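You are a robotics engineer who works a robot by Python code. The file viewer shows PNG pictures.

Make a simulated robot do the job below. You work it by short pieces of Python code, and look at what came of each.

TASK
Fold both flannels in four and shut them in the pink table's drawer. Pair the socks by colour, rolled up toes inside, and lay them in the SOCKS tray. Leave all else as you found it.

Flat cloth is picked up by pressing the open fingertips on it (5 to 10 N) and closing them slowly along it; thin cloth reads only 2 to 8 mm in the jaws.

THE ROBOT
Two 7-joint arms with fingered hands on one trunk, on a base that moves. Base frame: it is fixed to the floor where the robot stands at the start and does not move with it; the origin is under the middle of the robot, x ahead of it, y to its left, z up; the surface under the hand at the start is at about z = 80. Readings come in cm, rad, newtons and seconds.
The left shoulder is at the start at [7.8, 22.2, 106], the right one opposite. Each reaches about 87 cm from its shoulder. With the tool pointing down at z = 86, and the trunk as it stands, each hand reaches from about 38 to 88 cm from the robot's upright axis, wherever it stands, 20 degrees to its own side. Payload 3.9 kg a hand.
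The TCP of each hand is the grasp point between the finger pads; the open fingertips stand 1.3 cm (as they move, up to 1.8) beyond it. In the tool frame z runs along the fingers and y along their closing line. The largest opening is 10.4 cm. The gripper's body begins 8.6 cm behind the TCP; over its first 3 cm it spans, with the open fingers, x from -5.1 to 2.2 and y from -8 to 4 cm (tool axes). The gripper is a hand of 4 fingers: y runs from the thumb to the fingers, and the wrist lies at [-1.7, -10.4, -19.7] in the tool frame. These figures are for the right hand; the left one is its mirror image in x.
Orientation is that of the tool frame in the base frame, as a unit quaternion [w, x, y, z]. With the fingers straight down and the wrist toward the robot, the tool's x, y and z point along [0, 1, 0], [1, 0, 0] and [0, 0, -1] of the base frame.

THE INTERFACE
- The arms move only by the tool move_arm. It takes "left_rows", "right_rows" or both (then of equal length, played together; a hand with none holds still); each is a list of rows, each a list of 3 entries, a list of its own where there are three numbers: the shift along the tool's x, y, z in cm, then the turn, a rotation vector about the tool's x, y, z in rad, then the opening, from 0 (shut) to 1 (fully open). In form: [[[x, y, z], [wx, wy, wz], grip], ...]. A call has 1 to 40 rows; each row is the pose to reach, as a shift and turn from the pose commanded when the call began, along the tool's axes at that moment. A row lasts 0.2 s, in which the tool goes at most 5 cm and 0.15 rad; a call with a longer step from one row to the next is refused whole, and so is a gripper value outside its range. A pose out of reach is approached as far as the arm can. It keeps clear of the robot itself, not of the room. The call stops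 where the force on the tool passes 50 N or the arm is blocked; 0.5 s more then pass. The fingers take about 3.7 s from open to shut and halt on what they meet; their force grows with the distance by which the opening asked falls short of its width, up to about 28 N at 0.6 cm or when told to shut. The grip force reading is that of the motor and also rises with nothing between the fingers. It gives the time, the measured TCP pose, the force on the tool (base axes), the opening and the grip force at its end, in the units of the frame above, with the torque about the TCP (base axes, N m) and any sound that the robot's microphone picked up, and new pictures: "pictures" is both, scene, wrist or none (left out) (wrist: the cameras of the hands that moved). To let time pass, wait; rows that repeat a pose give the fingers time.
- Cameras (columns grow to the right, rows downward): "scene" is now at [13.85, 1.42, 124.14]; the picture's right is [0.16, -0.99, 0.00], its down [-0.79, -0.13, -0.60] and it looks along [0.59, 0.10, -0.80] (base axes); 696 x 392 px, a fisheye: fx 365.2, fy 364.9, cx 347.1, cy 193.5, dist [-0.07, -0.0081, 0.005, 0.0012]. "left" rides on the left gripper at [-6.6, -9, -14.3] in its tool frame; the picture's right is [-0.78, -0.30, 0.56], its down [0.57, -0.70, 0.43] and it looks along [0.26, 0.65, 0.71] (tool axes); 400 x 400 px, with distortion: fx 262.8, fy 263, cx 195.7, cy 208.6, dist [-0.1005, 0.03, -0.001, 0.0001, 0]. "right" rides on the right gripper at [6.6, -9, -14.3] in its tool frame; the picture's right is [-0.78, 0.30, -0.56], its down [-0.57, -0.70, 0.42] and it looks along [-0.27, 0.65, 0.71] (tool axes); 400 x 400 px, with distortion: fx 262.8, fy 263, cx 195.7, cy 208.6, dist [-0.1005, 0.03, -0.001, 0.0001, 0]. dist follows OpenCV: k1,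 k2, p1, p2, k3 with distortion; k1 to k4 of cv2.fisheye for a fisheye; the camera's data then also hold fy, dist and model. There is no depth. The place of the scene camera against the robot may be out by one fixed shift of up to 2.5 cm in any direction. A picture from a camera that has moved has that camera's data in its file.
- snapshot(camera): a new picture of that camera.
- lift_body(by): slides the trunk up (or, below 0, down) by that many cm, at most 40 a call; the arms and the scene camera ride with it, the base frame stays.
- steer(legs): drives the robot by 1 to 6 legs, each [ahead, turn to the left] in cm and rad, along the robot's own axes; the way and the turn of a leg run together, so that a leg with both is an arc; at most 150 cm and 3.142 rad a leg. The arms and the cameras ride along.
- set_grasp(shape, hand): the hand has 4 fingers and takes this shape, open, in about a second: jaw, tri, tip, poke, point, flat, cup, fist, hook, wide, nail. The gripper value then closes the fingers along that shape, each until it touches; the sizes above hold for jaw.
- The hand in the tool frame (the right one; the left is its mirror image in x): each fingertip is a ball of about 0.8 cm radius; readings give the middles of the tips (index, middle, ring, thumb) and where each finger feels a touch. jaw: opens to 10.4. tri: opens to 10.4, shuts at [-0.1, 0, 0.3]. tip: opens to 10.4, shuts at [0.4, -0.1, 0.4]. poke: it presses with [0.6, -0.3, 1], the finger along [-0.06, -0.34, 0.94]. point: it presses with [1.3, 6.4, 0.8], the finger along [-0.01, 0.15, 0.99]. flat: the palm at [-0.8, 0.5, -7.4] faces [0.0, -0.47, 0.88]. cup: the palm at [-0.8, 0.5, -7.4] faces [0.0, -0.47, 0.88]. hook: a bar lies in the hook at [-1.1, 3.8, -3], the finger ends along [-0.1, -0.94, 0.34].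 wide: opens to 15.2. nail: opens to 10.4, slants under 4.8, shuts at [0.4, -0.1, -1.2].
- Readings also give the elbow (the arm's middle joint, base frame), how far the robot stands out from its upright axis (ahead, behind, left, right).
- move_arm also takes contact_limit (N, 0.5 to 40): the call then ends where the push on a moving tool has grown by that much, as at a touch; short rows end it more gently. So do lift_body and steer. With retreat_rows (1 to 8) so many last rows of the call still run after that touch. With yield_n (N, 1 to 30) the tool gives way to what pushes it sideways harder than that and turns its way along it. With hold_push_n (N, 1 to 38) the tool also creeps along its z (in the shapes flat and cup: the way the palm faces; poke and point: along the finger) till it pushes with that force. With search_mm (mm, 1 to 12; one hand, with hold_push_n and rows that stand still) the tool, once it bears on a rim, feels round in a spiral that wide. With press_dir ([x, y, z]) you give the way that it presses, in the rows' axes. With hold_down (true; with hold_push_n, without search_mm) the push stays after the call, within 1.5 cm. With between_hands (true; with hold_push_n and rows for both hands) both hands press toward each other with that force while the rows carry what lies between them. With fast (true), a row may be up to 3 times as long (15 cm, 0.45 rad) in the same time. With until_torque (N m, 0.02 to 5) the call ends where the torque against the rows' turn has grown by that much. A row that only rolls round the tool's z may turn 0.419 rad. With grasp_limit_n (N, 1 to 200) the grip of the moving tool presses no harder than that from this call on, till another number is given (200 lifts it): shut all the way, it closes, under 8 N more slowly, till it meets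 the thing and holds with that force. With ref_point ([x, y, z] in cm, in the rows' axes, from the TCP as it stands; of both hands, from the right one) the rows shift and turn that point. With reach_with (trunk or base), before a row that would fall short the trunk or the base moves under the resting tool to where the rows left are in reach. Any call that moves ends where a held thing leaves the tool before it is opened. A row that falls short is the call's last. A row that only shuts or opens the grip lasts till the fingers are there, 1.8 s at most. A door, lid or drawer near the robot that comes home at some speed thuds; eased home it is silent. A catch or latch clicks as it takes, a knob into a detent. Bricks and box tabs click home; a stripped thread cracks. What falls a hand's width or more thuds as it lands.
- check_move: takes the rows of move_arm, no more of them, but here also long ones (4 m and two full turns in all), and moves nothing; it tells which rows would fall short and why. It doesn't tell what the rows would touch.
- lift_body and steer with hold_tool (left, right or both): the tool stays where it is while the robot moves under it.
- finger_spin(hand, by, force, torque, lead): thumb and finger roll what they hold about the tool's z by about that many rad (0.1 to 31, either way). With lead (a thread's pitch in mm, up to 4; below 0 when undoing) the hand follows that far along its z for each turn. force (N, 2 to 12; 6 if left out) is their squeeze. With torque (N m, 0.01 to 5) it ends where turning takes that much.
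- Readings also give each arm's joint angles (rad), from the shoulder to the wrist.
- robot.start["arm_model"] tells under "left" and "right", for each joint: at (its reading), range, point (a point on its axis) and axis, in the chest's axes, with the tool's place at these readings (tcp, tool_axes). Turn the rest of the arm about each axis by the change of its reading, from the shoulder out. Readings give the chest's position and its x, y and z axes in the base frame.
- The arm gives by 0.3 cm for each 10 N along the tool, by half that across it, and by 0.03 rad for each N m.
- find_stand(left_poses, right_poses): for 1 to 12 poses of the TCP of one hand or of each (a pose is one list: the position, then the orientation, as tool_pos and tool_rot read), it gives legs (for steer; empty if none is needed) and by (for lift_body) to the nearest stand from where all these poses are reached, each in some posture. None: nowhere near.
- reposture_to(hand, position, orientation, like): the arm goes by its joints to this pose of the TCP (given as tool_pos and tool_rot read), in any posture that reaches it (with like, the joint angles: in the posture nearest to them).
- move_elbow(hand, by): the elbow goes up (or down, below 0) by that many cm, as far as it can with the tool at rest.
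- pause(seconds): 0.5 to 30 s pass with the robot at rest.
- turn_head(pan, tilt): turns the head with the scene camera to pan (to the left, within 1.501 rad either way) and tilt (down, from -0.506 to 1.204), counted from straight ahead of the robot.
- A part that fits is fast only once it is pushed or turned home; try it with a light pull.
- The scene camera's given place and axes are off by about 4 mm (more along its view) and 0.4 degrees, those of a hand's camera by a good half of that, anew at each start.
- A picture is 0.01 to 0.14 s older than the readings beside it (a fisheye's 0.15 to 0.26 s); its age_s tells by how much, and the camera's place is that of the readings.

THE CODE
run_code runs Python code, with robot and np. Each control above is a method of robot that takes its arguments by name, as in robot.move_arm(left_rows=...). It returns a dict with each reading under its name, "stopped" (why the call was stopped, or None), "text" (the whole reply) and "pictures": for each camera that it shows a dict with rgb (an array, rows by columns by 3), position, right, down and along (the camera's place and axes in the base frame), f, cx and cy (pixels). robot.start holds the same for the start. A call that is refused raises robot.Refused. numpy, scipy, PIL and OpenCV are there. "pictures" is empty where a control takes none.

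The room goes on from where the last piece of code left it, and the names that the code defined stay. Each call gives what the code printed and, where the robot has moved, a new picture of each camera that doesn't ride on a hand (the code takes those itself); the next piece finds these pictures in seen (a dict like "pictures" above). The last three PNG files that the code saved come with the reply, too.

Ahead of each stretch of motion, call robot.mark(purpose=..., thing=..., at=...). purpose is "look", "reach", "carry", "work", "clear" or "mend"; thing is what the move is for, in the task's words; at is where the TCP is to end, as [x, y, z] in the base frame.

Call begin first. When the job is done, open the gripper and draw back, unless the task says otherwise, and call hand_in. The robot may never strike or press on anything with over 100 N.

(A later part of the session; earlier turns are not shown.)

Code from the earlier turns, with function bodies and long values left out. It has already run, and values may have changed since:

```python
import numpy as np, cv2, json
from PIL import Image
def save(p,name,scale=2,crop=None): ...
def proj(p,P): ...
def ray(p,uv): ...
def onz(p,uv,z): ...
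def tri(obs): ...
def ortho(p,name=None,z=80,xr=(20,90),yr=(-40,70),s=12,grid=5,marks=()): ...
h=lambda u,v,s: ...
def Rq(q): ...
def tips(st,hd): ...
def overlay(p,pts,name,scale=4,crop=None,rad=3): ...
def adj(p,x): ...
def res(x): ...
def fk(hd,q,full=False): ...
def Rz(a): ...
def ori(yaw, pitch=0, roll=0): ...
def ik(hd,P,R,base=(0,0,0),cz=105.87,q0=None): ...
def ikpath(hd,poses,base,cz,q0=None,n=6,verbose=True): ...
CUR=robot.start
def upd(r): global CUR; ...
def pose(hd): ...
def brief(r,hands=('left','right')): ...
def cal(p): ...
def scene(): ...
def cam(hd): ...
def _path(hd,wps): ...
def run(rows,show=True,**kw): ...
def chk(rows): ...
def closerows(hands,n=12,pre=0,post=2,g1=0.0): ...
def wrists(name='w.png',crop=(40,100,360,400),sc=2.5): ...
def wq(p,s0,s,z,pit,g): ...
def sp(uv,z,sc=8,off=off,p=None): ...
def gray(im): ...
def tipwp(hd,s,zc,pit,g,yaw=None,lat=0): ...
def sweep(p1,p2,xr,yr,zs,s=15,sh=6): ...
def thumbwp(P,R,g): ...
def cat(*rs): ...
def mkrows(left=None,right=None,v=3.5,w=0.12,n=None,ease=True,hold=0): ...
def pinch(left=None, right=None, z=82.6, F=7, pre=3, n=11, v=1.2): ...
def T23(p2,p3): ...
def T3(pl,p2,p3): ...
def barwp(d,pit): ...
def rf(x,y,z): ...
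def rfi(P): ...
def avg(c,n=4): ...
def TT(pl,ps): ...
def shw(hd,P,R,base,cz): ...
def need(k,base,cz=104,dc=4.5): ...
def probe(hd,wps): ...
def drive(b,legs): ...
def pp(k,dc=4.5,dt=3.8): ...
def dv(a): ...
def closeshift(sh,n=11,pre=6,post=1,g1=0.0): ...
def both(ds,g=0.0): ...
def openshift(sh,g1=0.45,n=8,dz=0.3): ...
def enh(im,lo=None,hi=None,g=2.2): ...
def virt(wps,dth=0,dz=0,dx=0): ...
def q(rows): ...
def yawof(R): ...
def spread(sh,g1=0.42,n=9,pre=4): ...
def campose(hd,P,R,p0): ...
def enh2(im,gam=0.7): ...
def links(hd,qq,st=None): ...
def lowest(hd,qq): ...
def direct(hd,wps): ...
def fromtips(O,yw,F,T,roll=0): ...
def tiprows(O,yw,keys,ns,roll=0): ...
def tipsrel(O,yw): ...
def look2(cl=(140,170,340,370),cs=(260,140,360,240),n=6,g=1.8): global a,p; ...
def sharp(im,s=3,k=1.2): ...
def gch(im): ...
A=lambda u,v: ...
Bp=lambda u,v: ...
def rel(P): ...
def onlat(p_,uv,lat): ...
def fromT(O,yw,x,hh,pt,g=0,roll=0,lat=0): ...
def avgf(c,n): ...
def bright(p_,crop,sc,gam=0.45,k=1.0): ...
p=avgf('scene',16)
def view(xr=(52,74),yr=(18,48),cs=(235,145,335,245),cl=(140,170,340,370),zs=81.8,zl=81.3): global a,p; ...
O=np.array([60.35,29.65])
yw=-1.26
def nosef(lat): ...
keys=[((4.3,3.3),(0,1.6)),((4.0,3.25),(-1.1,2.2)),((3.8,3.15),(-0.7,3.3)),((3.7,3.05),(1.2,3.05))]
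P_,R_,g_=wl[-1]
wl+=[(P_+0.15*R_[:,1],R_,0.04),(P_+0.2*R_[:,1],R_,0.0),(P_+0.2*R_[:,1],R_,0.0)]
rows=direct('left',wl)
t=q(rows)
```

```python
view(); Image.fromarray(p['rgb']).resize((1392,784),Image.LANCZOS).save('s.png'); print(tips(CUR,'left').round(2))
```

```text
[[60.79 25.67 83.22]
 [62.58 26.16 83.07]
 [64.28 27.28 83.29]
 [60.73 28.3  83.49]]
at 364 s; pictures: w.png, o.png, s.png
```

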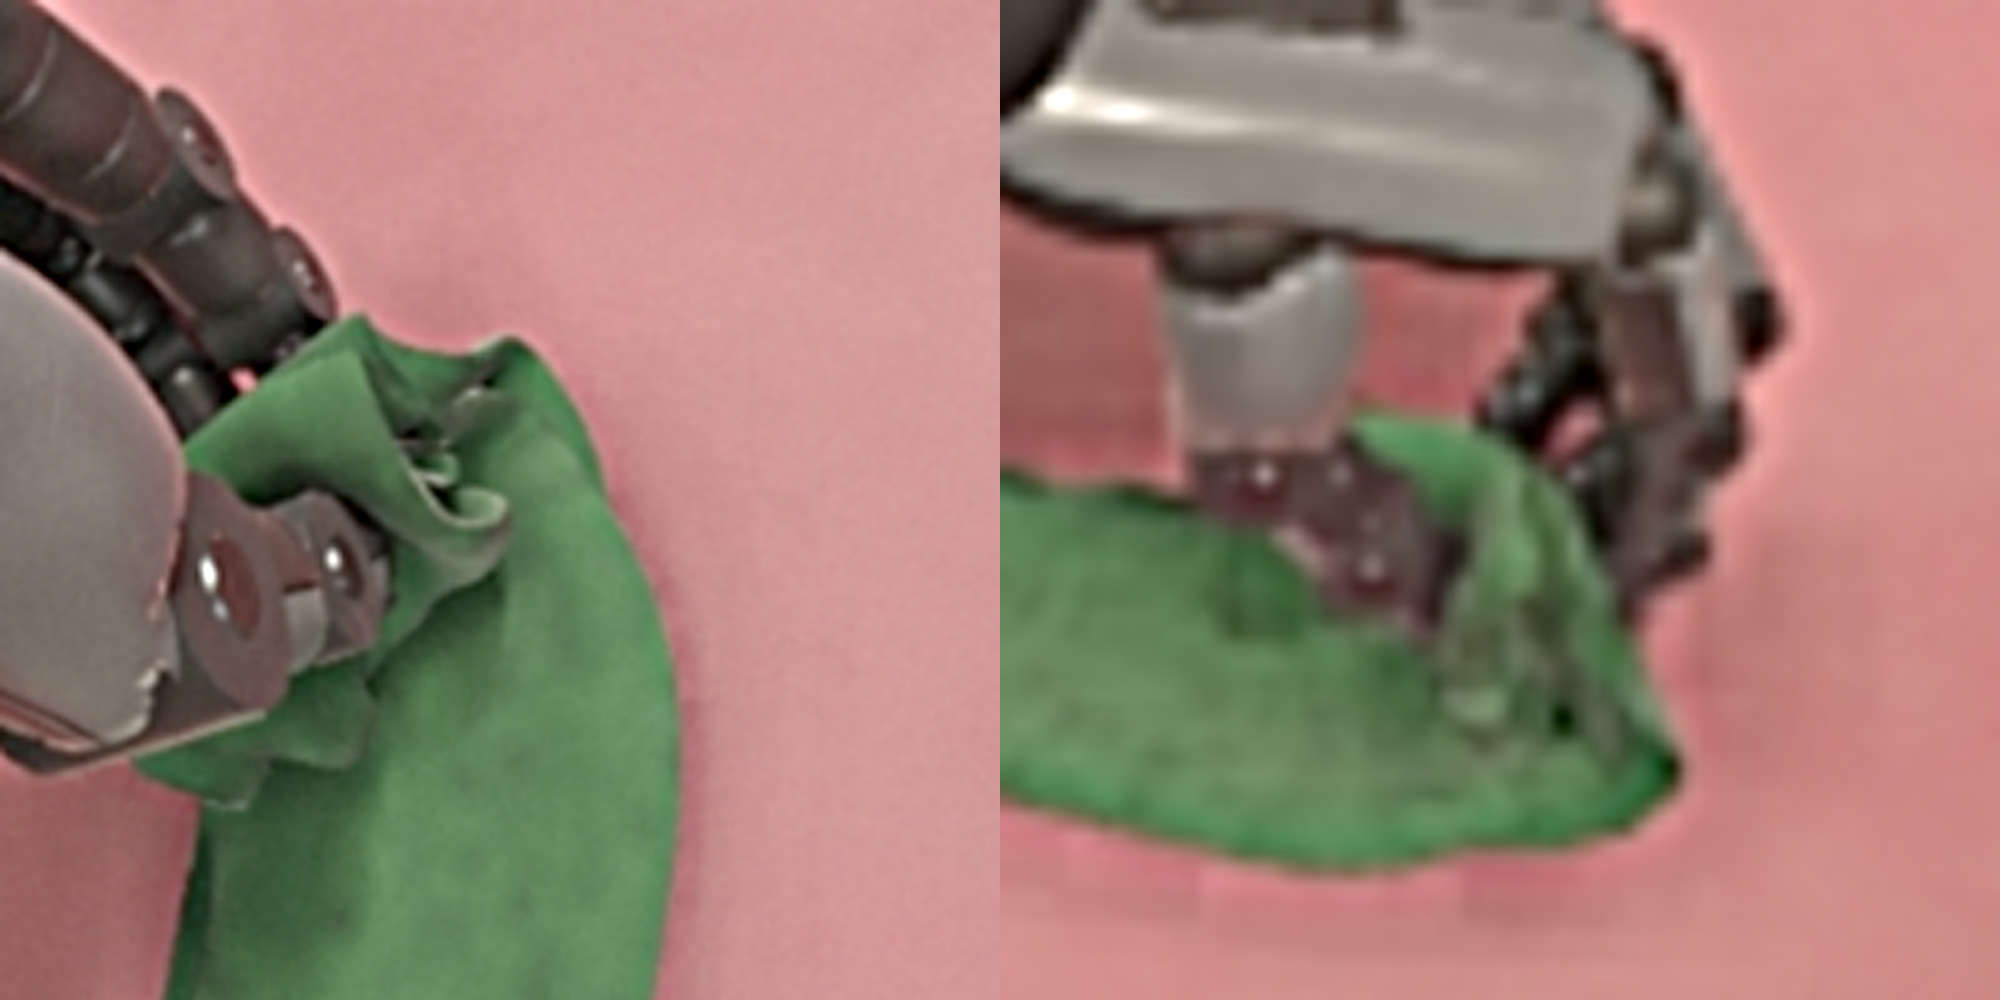

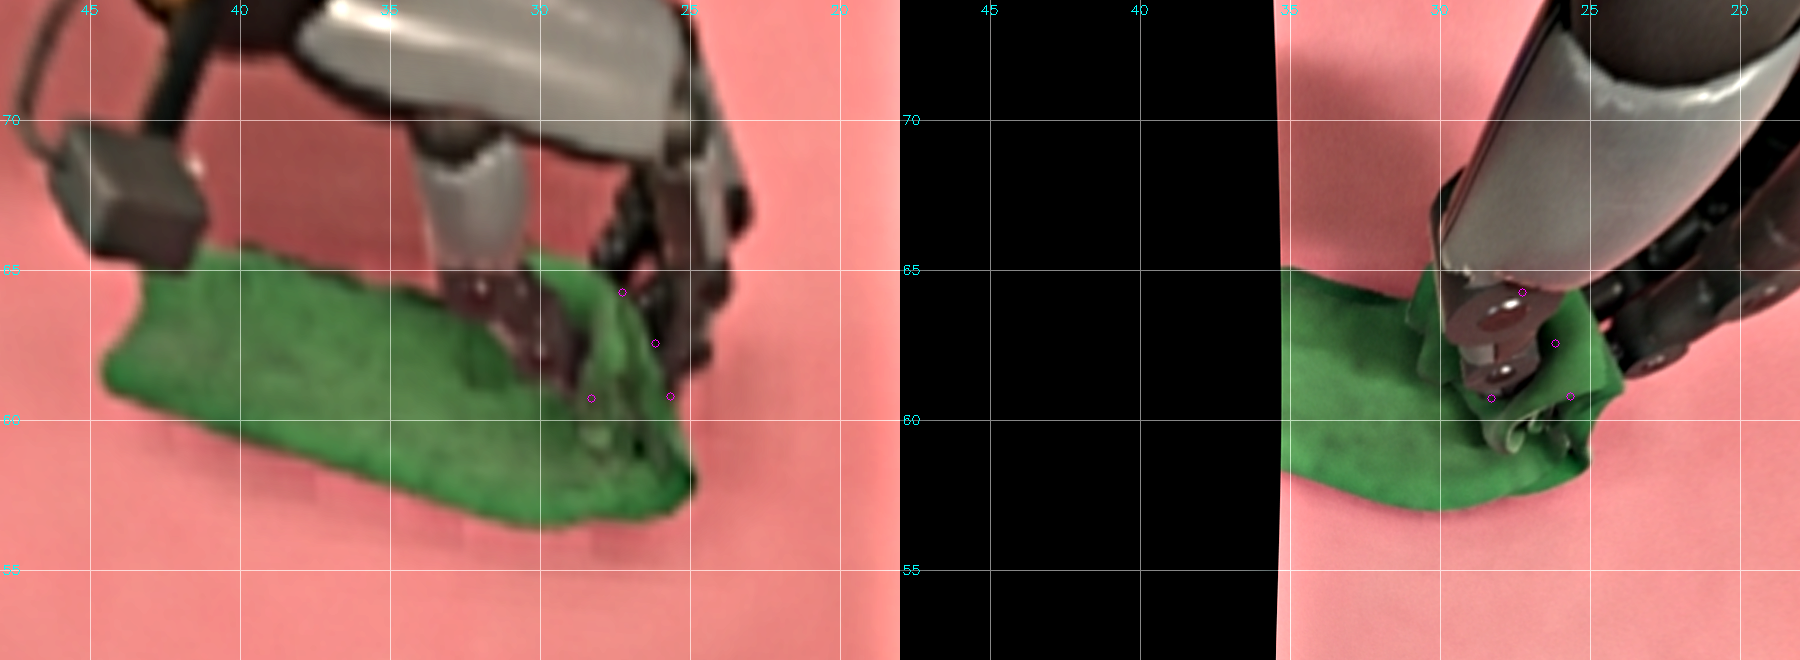

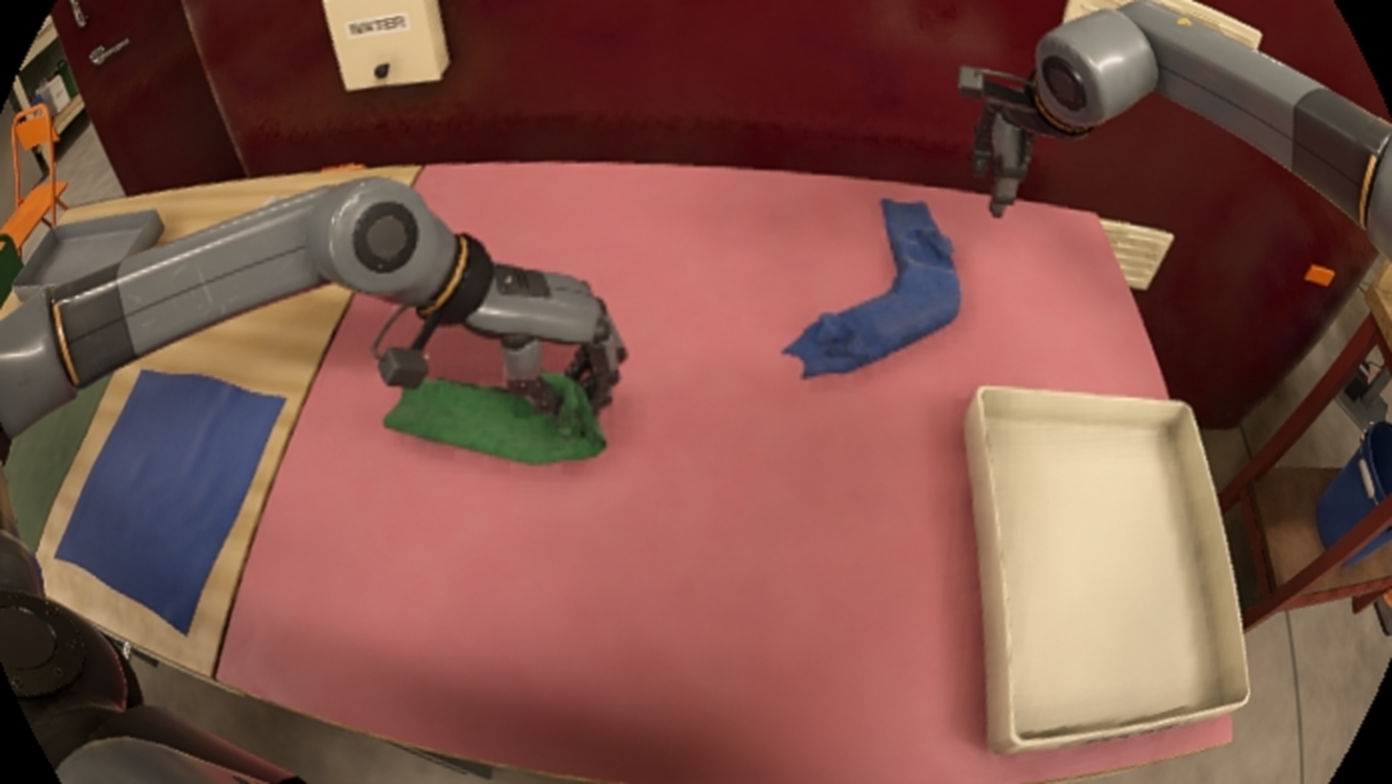

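```python
wp=[((61.1,27.7,85.2),ori(-1.34,0.12,-0.08),0.0),((61.0,29.3,86.7),ori(-1.5,0.35,-0.06),0.0)]
rows=mkrows(left=wp,v=1.0,w=0.08); print(len(rows['left_rows']),q(rows))
robot.mark(purpose='work',thing='green socks',at=[60.8,33.5,83.2])
run(rows); view()
```

```text
8 OK
t 366.0 stopped: None base [12.06, 22.69, -0.242] chest z 113.11
  left [61.0, 29.25, 86.75] yaw -1.52 z [-0.04 -0.35 -0.94] F [-0.5, 0.0, 0.2] gap 0.69 gf 8.7 q [0.272, 1.429, -0.663, 1.871, -0.731, 0.771, 1.74]
   left joints allow a turn about the tool's z of [5.236, -0.698]
at 367 s; pictures: scene, w.png, o.png
```

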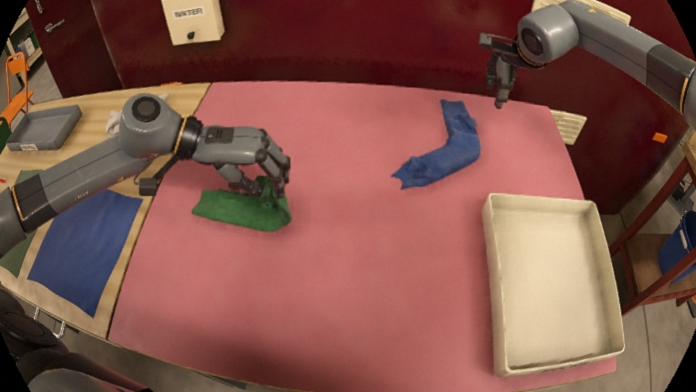

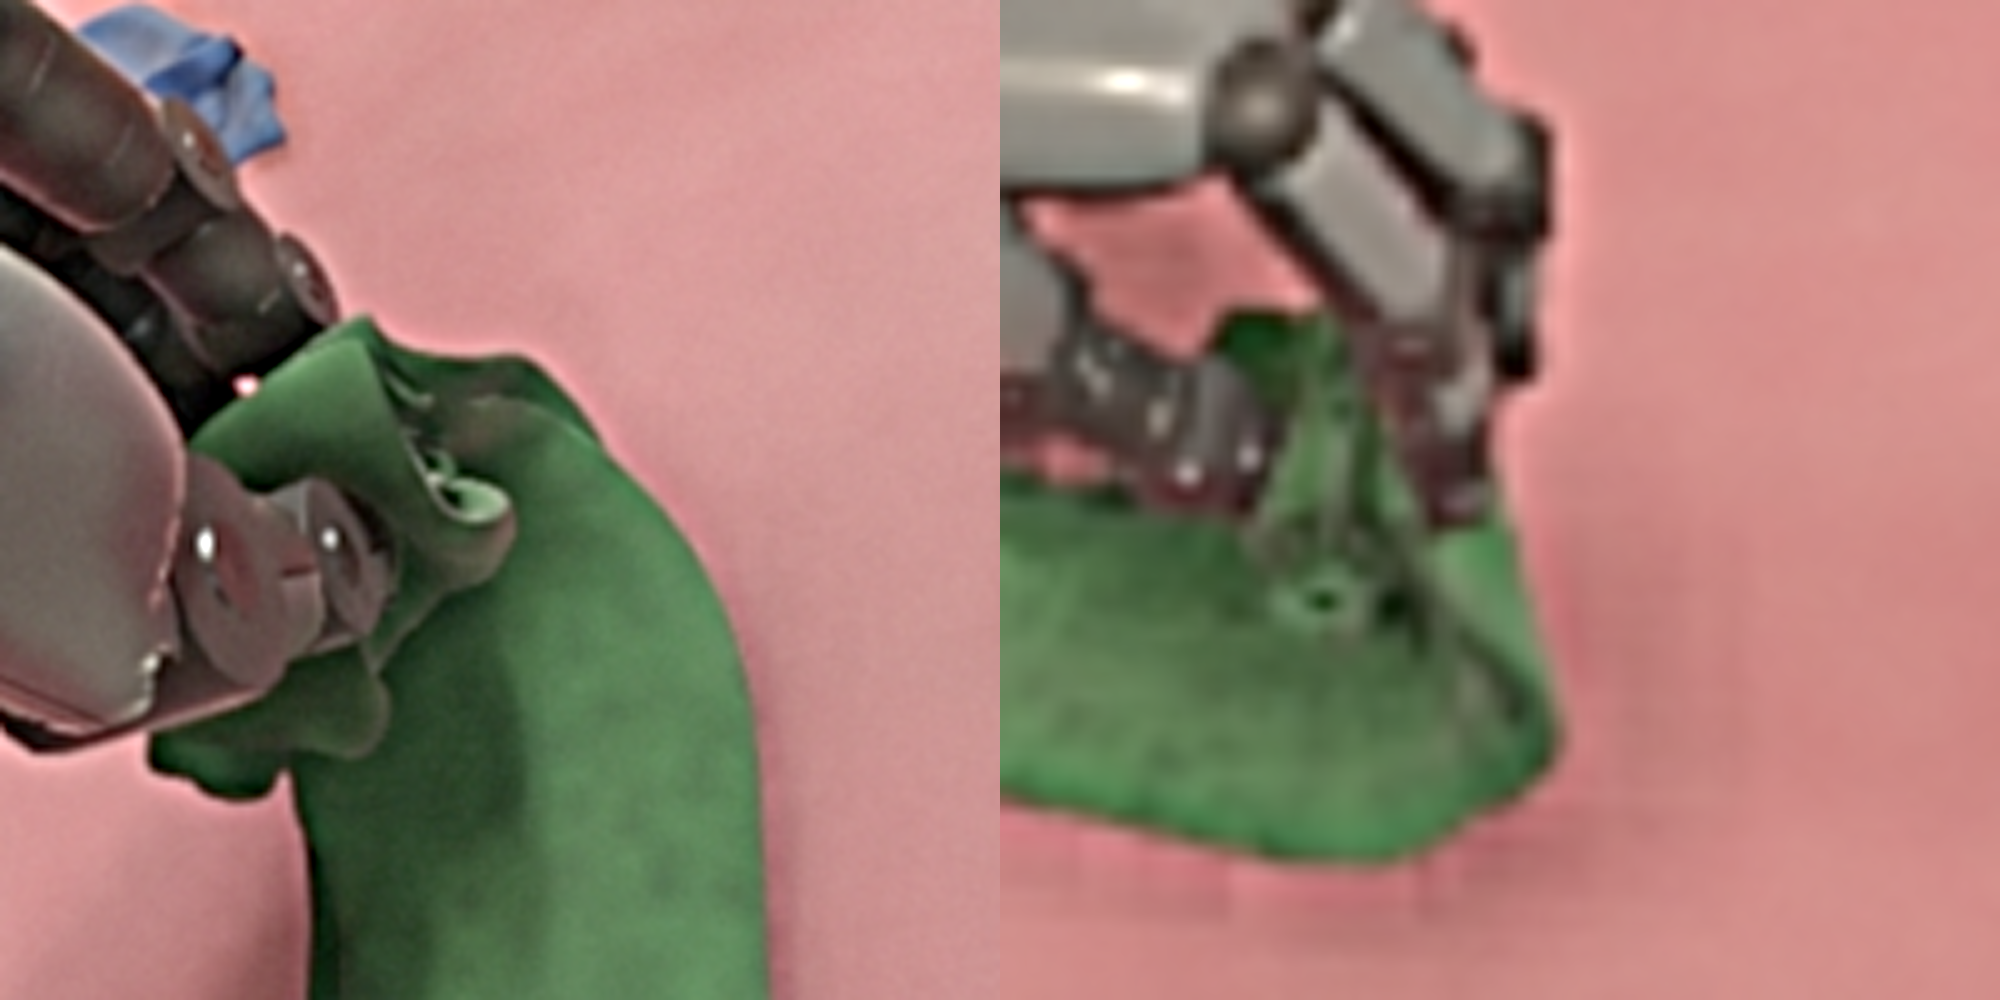

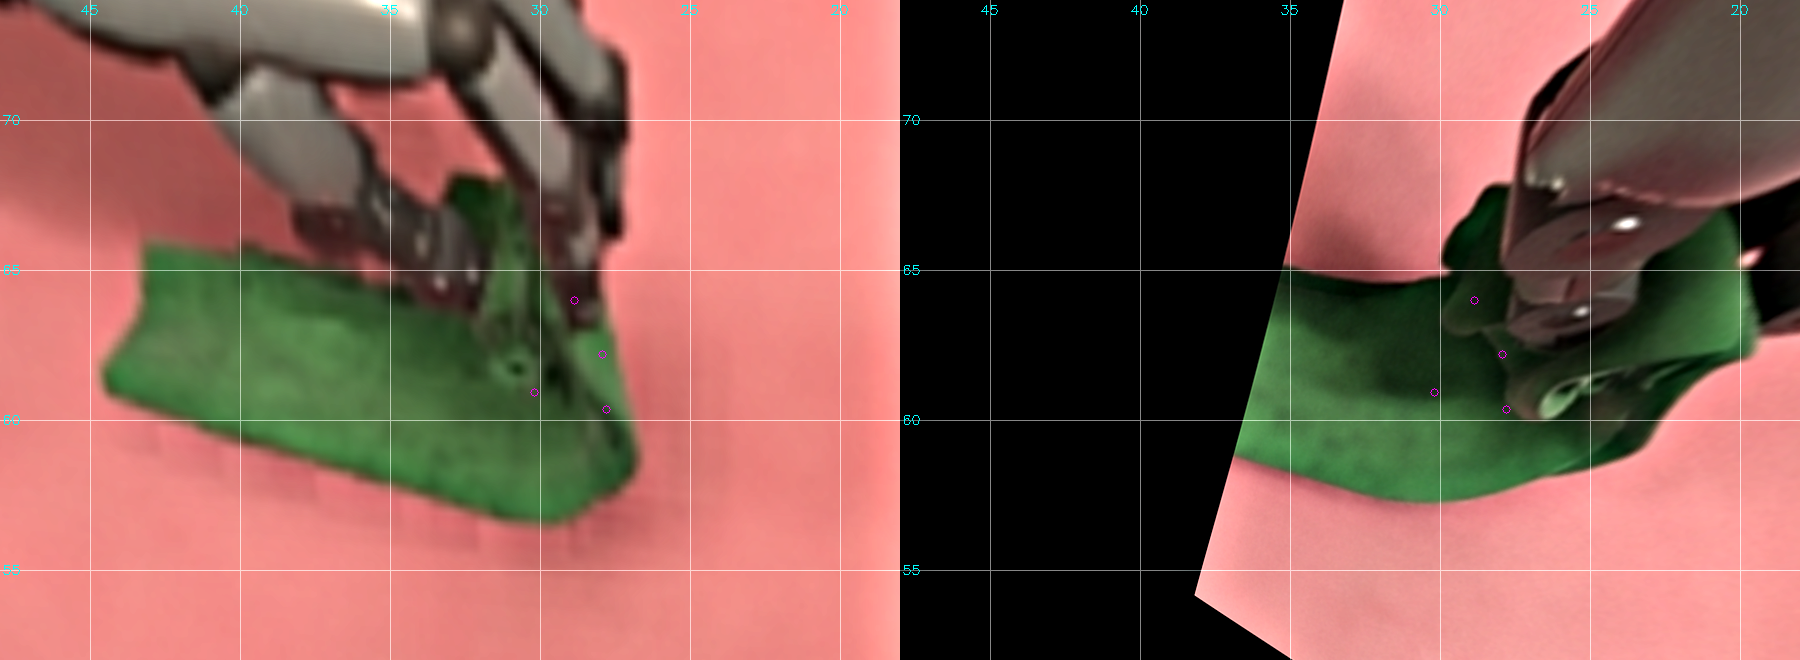

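```python
for px in [(113,122),(108,131),(118,112),(80,108),(66,146),(10,150),(140,200),(93,316)]:
    try: print(px,np.round(onz(p,px[0],px[1],81),1))
    except Exception as e: print(px,np.round(onz(p,px,81),1))
```

```text
(113, 122) [91.5 75.6 81. ]
(108, 131) [88.1 75.9 81. ]
(118, 112) [95.4 75.6 81. ]
(80, 108) [102.4  95.3  81. ]
(66, 146) [85.8 91.6 81. ]
(10, 150) [ 91.3 129.6  81. ]
(140, 200) [65.3 57.3 81. ]
(93, 316) [40.9 63.  81. ]
at 367 s; pictures: none, as the robot has not moved
```

```python
wp=[((60.95,29.5,85.3),ori(-1.6,0.56,-0.05),0.0),((60.9,31.2,84.4),ori(-1.68,0.59,-0.04),0.0),((60.85,33.0,83.8),ori(-1.74,0.6,-0.03),0.0),((60.8,33.8,83.1),ori(-1.77,0.6,-0.03),0.0)]
o=ikpath('left',[(w[0],w[1]) for w in wp],CUR['robot x, y, heading'],CUR['chest position'][2],CUR['left_joint_angles'] if 'left_joint_angles' in CUR else None) if False else None
print([k for k in CUR.keys()])
```

```text
['stopped', 'text', 't', 'left_tool_pos', 'left_tool_rot', 'left_contact_force', 'left_ft_torque', 'left_finger_gap', 'left_grasp_force', 'left_shape', 'left_fingertips', 'left_joint angles', 'left_elbow', 'right_tool_pos', 'right_tool_rot', 'right_contact_force', 'right_ft_torque', 'right_finger_gap', 'right_grasp_force', 'right_shape', 'right_fingertips', 'right_joint angles', 'right_elbow', "left joints allow a turn about the tool's z of", 'trunk travel left (down, up)', 'robot x, y, heading', 'stands out', 'chest position', 'chest axes', 'head pan, tilt', 'pictures']
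at 367 s; pictures: none, as the robot has not moved
```

```python
def clear(hd,wp):
    o=ikpath(hd,[(w[0],w[1]) for w in wp],CUR['robot x, y, heading'],CUR['chest position'][2],CUR[hd+'_joint angles'],verbose=False)
    for w,(qq,e,er,m) in zip(wp,o): print(np.round(w[0],1),qq.round(2),e,er,'margin',m,'low',lowest(hd,qq)[0],'elbow z',lowest(hd,qq)[2])
    return min(lowest(hd,x[0])[0] for x in o)
m=clear('left',wp)
rows=mkrows(left=wp,v=0.9,w=0.08); ok=q(rows); print(len(rows['left_rows']),ok,m)
if ok=='OK' and m>1.8:
    run(rows); view()
```

```text
[61.  29.5 85.3] [ 0.17  1.27 -0.6   1.73 -0.59  0.94  1.43] 0.0 0.0 margin 0.78 low 5.8 elbow z 103.5
[60.9 31.2 84.4] [ 0.18  1.24 -0.6   1.64 -0.56  1.07  1.35] 0.01 0.0 margin 0.87 low 4.4 elbow z 102.8
[60.8 33.  83.8] [ 0.18  1.23 -0.61  1.58 -0.56  1.17  1.29] 0.0 0.0 margin 0.84 low 3.7 elbow z 102.7
[60.8 33.8 83.1] [ 0.2   1.22 -0.63  1.54 -0.56  1.21  1.26] 0.0 0.0 margin 0.79 low 3.0 elbow z 102.5
17 OK 3.0
t 370.4 stopped: None base [12.06, 22.69, -0.242] chest z 113.11
  left [60.85, 33.79, 83.14] yaw -1.79 z [-0.14 -0.55 -0.83] F [-0.4, -0.2, 0.8] gap 0.6 gf 9.0 q [0.192, 1.229, -0.625, 1.546, -0.559, 1.208, 1.258]
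   left joints allow a turn about the tool's z of [4.538, -3.84]
at 372 s; pictures: scene, w.png, o.png
```

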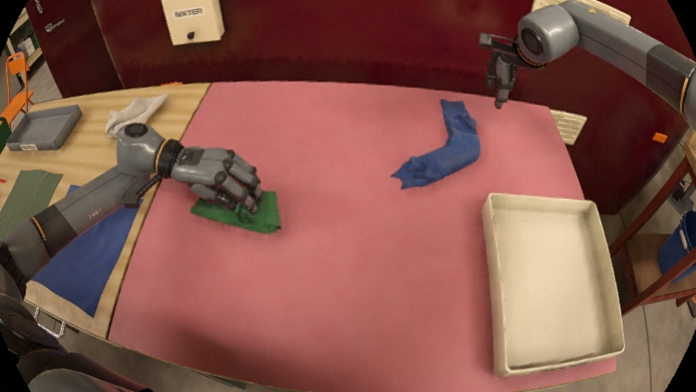

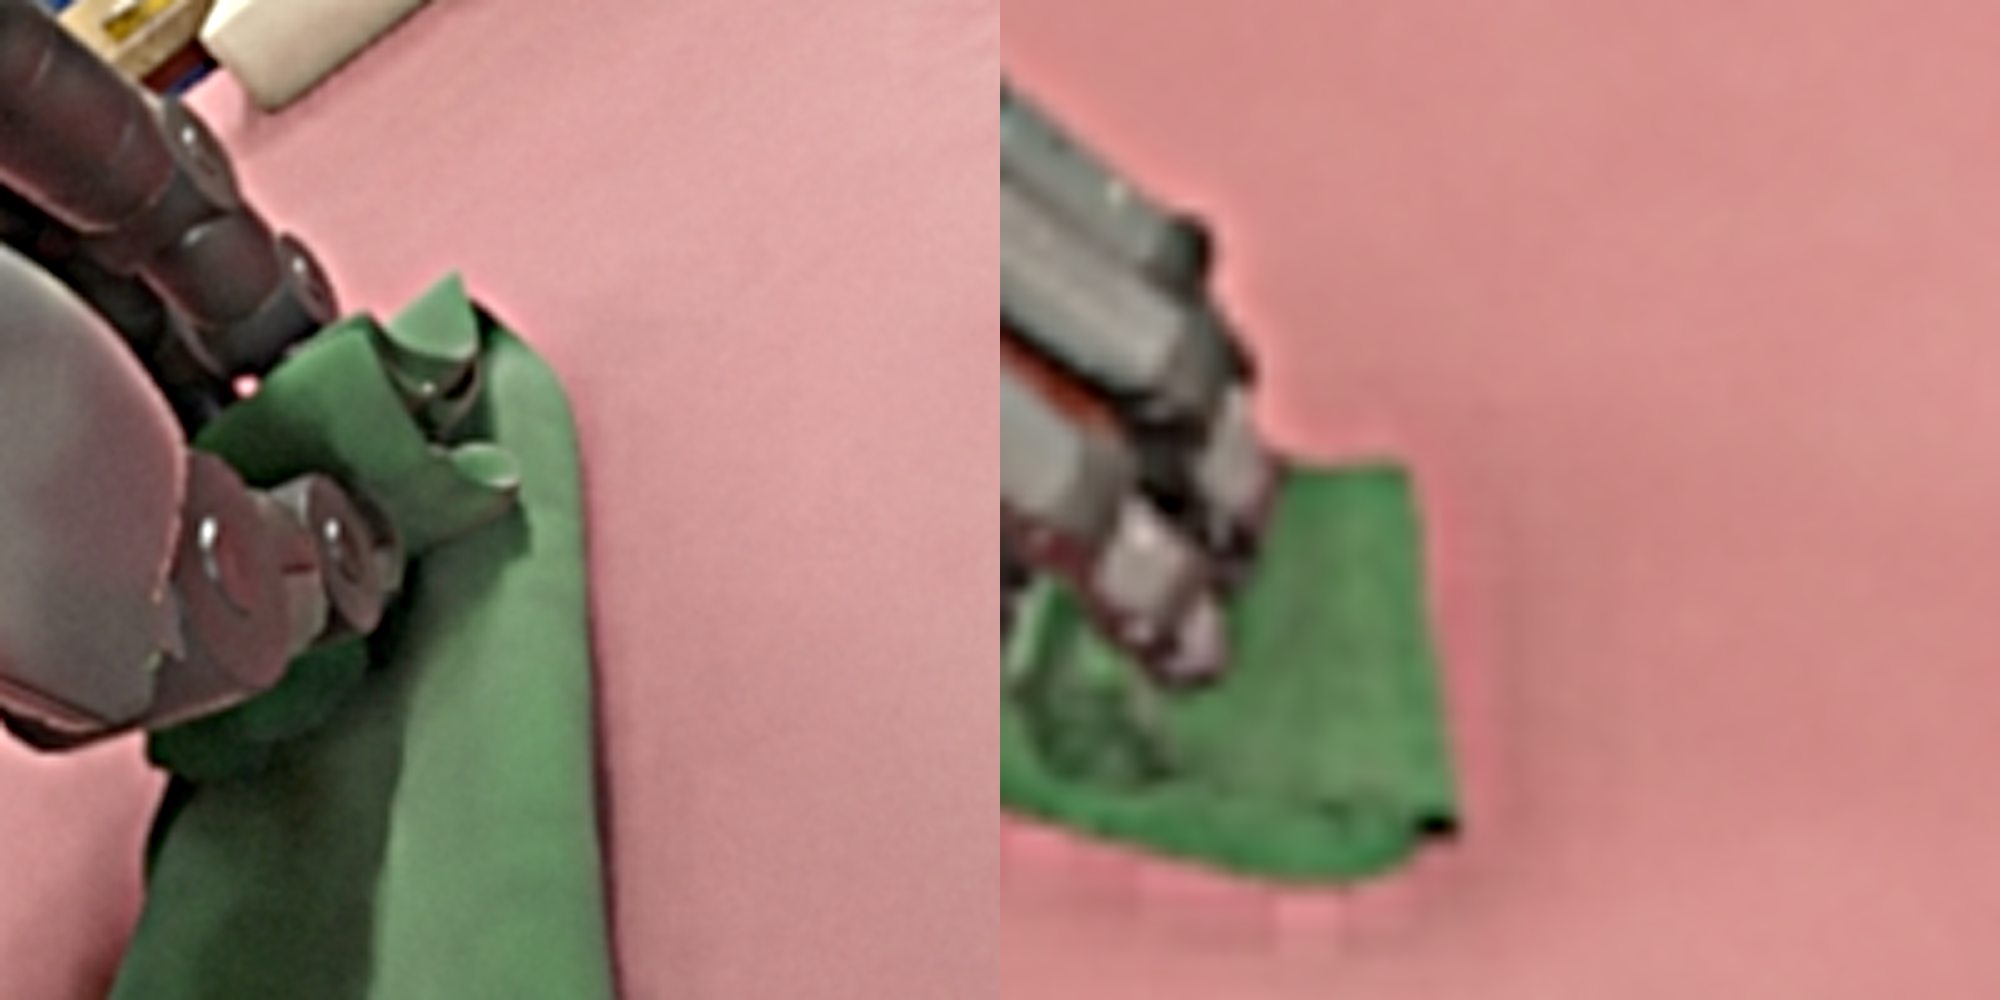

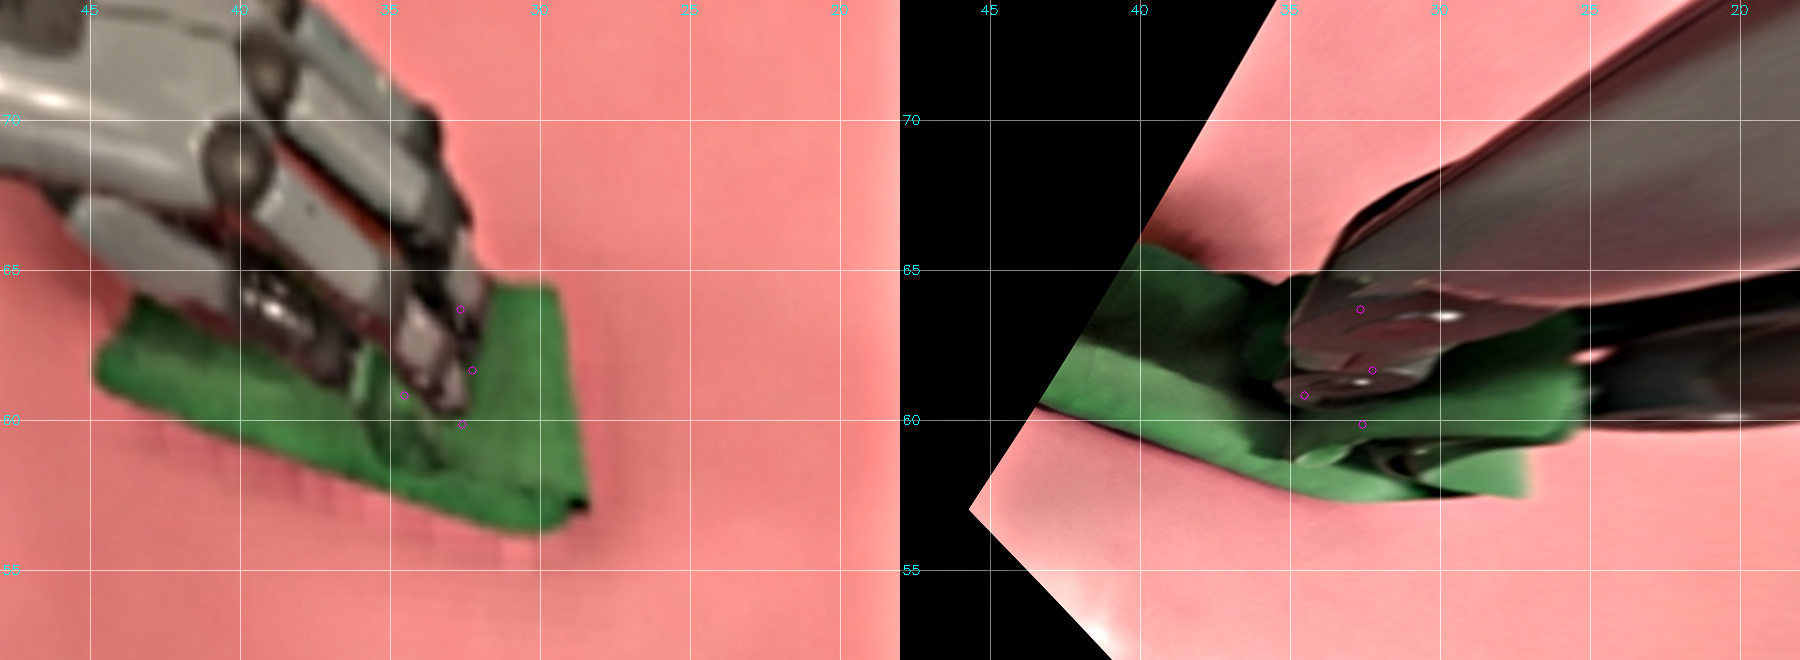

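```python
O=np.array(CUR['left_tool_pos'])[:2].copy(); yw=-1.78
print(tipsrel(O,yw)); print(CUR['text'][:900])
a=avgf('left',12); Image.fromarray(bright(a,(150,210,290,350),7,0.5)).save('w.png')
```

```text
[[1.38, -0.73, 3.26], [1.32, 1.13, 3.33], [0.52, 3.01, 3.1], [-0.74, -0.18, 2.07]]
t: 370.4
left_tool_pos: [60.85, 33.79, 83.14]
left_tool_rot: [0.292, 0.95, -0.101, -0.041]
left_contact_force: [-0.4, -0.2, 0.8]
left_ft_torque: [0.09, -0.05, 0.07]
left_finger_gap: 0.6
left_grasp_force: 9.0
left_shape: jaw
left_fingertips: [[-0.72, 1.32, 0.53], [1.13, 1.31, 0.4], [3.01, 0.53, 0.1], [-0.17, -1.1, 0.31]]
left_joint angles: [0.192, 1.229, -0.625, 1.546, -0.559, 1.208, 1.258]
left_elbow: [36.91, 66.9, 102.6]
right_tool_pos: [76.98, -11.96, 92.0]
right_tool_rot: [0.002, 0.79, 0.613, -0.001]
right_contact_force: [-0.2, -0.3, 0.0]
right_ft_torque: [0.02, -0.04, 0.04]
right_finger_gap: 4.26
right_grasp_force: 0.0
right_shape: jaw
right_fingertips: [[0.96, 2.9, 0.39], [-1.12, 2.95, 0.25], [-3.14, 3.04, 0.04], [0.02, -3.2, 0.34]]
right_joint angles: [1.63, 1.005, -1.723, 1.232, -1.634, 0.791, -2.45]
right_elbow: [35.2, -21.17, 120.99]
left joints allow a turn about the tool's z o
at 375 s; pictures: w.png
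```

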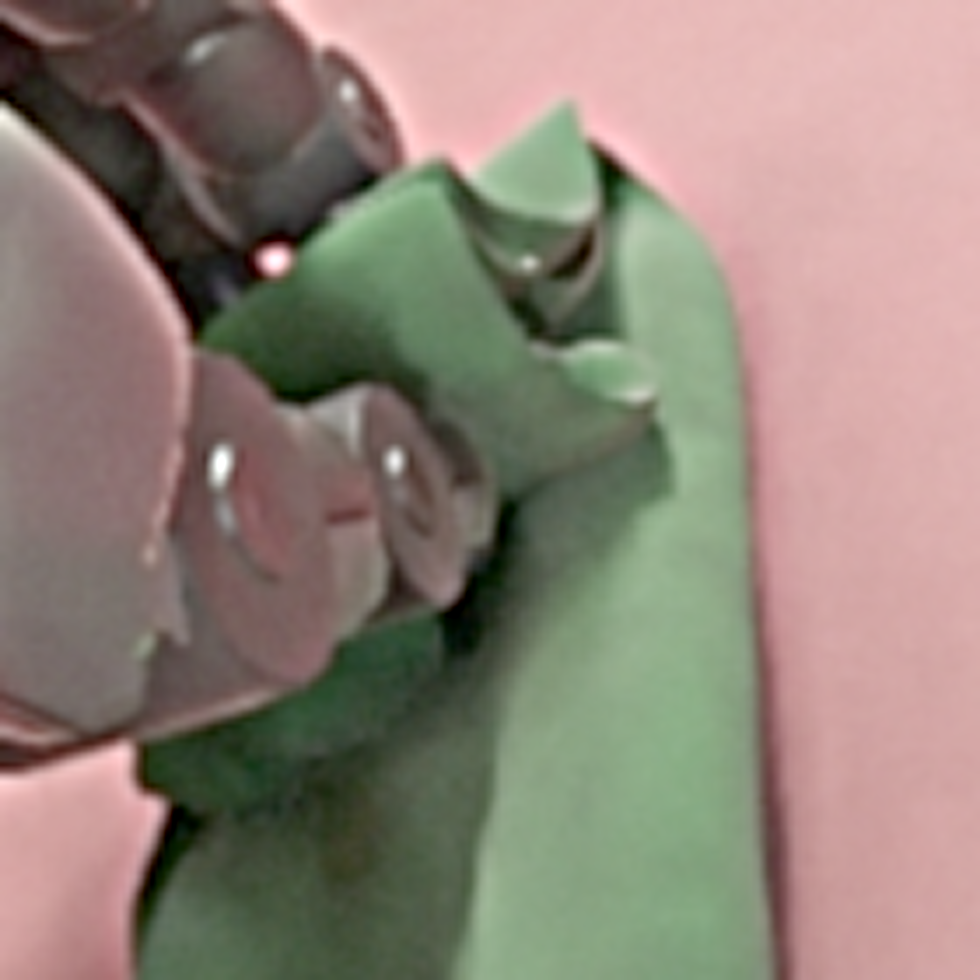

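```python
keys=[((1.0,3.05),(-0.4,2.1)),((1.1,3.3),(-2.4,1.95)),((0.2,3.2),(-4.8,1.95)),((-1.3,2.95),(-6.4,2.1))]
wps=tiprows(O,yw,keys,[4,4,3],-0.03)
for w in wps: print(np.round(w[0],2),round(float(np.arccos(-w[1][2,2])),2),w[2])
rows=direct('left',wps); ok=q(rows); print(ok)
if ok=='OK':
    run(rows); view(); print(tipsrel(O,yw))
```

```text
[60.89 33.9  83.12] 0.5 0.052
[60.93 34.12 83.14] 0.44 0.102
[60.98 34.34 83.16] 0.4 0.152
[61.02 34.56 83.18] 0.37 0.202
[61.11 34.95 83.17] 0.33 0.235
[61.19 35.34 83.16] 0.3 0.269
[61.27 35.73 83.15] 0.27 0.303
[61.36 36.13 83.14] 0.25 0.337
[61.46 36.62 83.13] 0.22 0.337
[61.57 37.12 83.11] 0.19 0.338
[61.67 37.61 83.1 ] 0.17 0.338
OK
t 377.7 stopped: None base [12.06, 22.69, -0.242] chest z 113.11
  left [61.76, 37.61, 83.05] yaw -1.78 z [-0.07 -0.16 -0.98] F [-0.6, 0.0, 0.3] gap 3.42 gf 0.1 q [0.346, 1.433, -0.716, 1.656, -0.834, 1.121, 1.522]
   left joints allow a turn about the tool's z of [4.887, -1.047]
[[-1.34, -0.78, 2.93], [-1.34, 1.17, 2.89], [-1.42, 3.28, 3.22], [-6.46, 0.18, 2.08]]
at 378 s; pictures: scene, w.png, o.png
```

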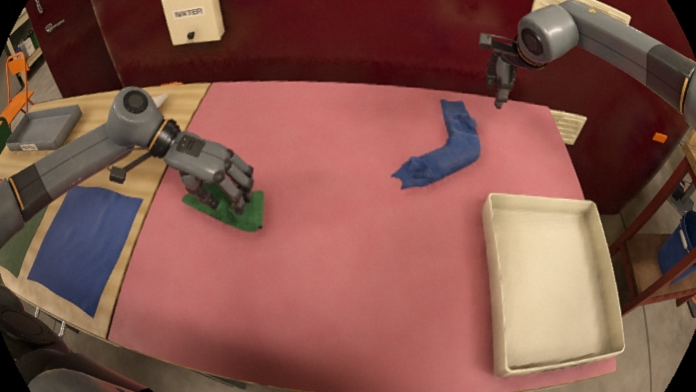

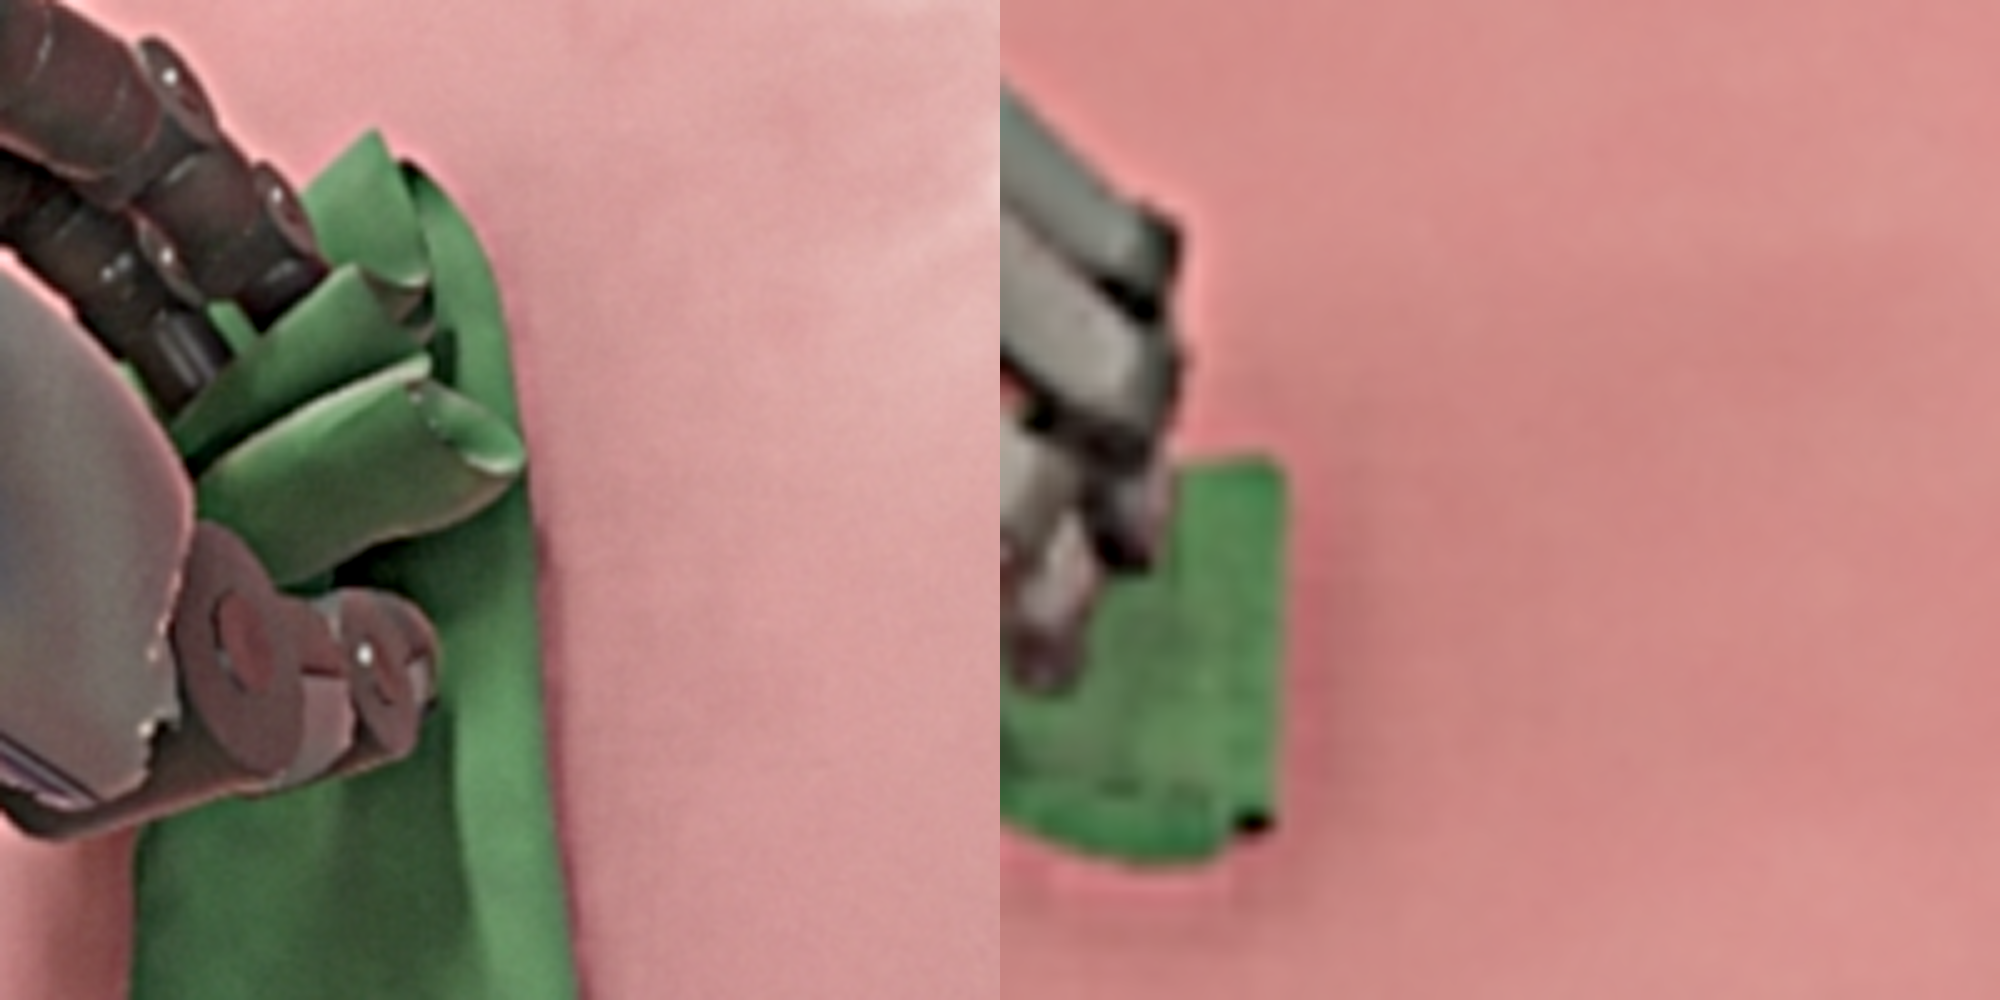

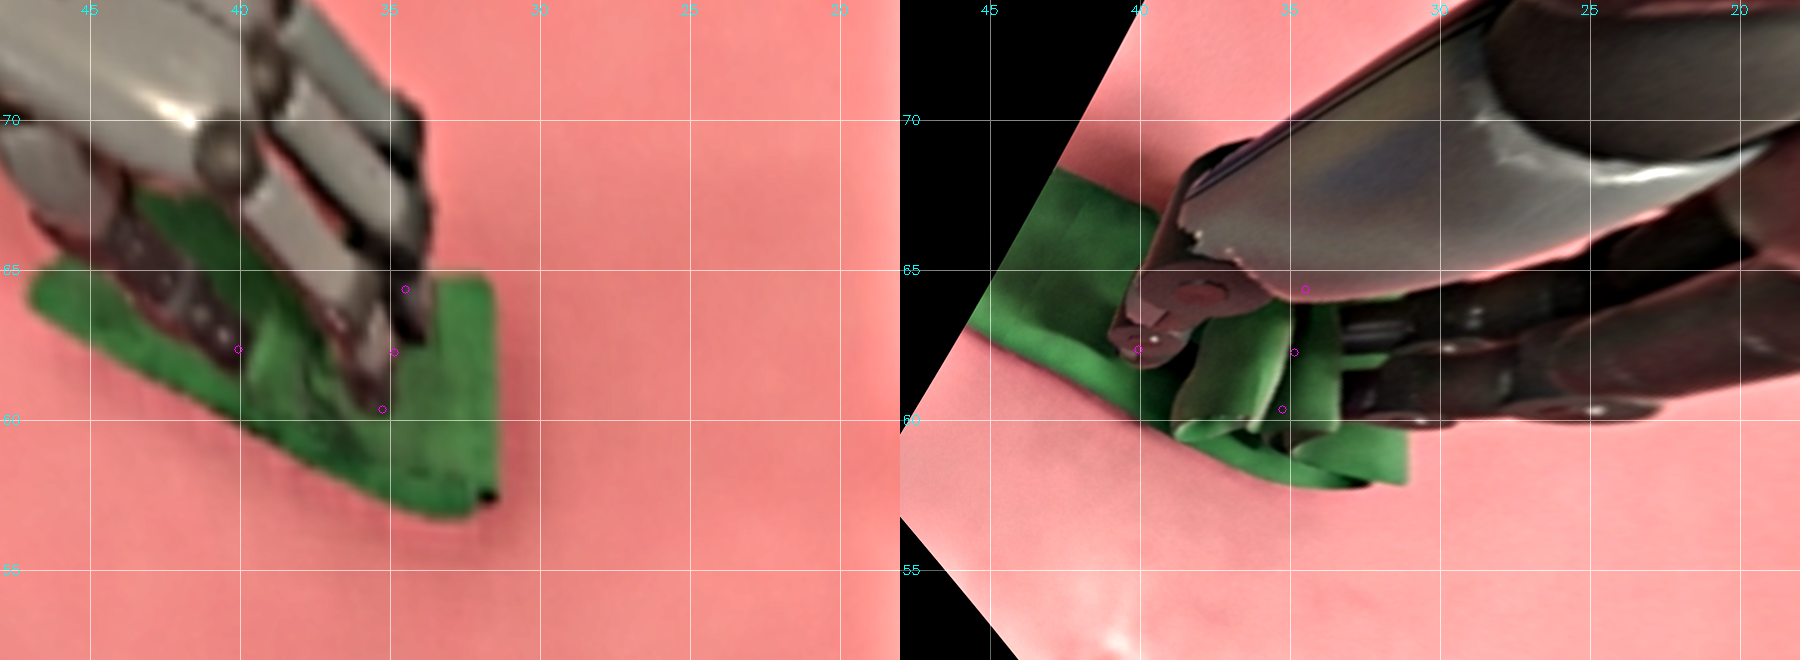

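```python
a=avgf('left',12); p=avgf('scene',16)
Image.fromarray(np.hstack([bright(a,(160,185,280,305),8,0.6),bright(p,(205,175,269,239),15,0.6)])).save('w.png')
print(np.round(a['position'],1),np.round(p['position'],1))
```

```text
[58.  50.  95.8] [ 26.8  19.9 130.4]
at 378 s; pictures: w.png
```

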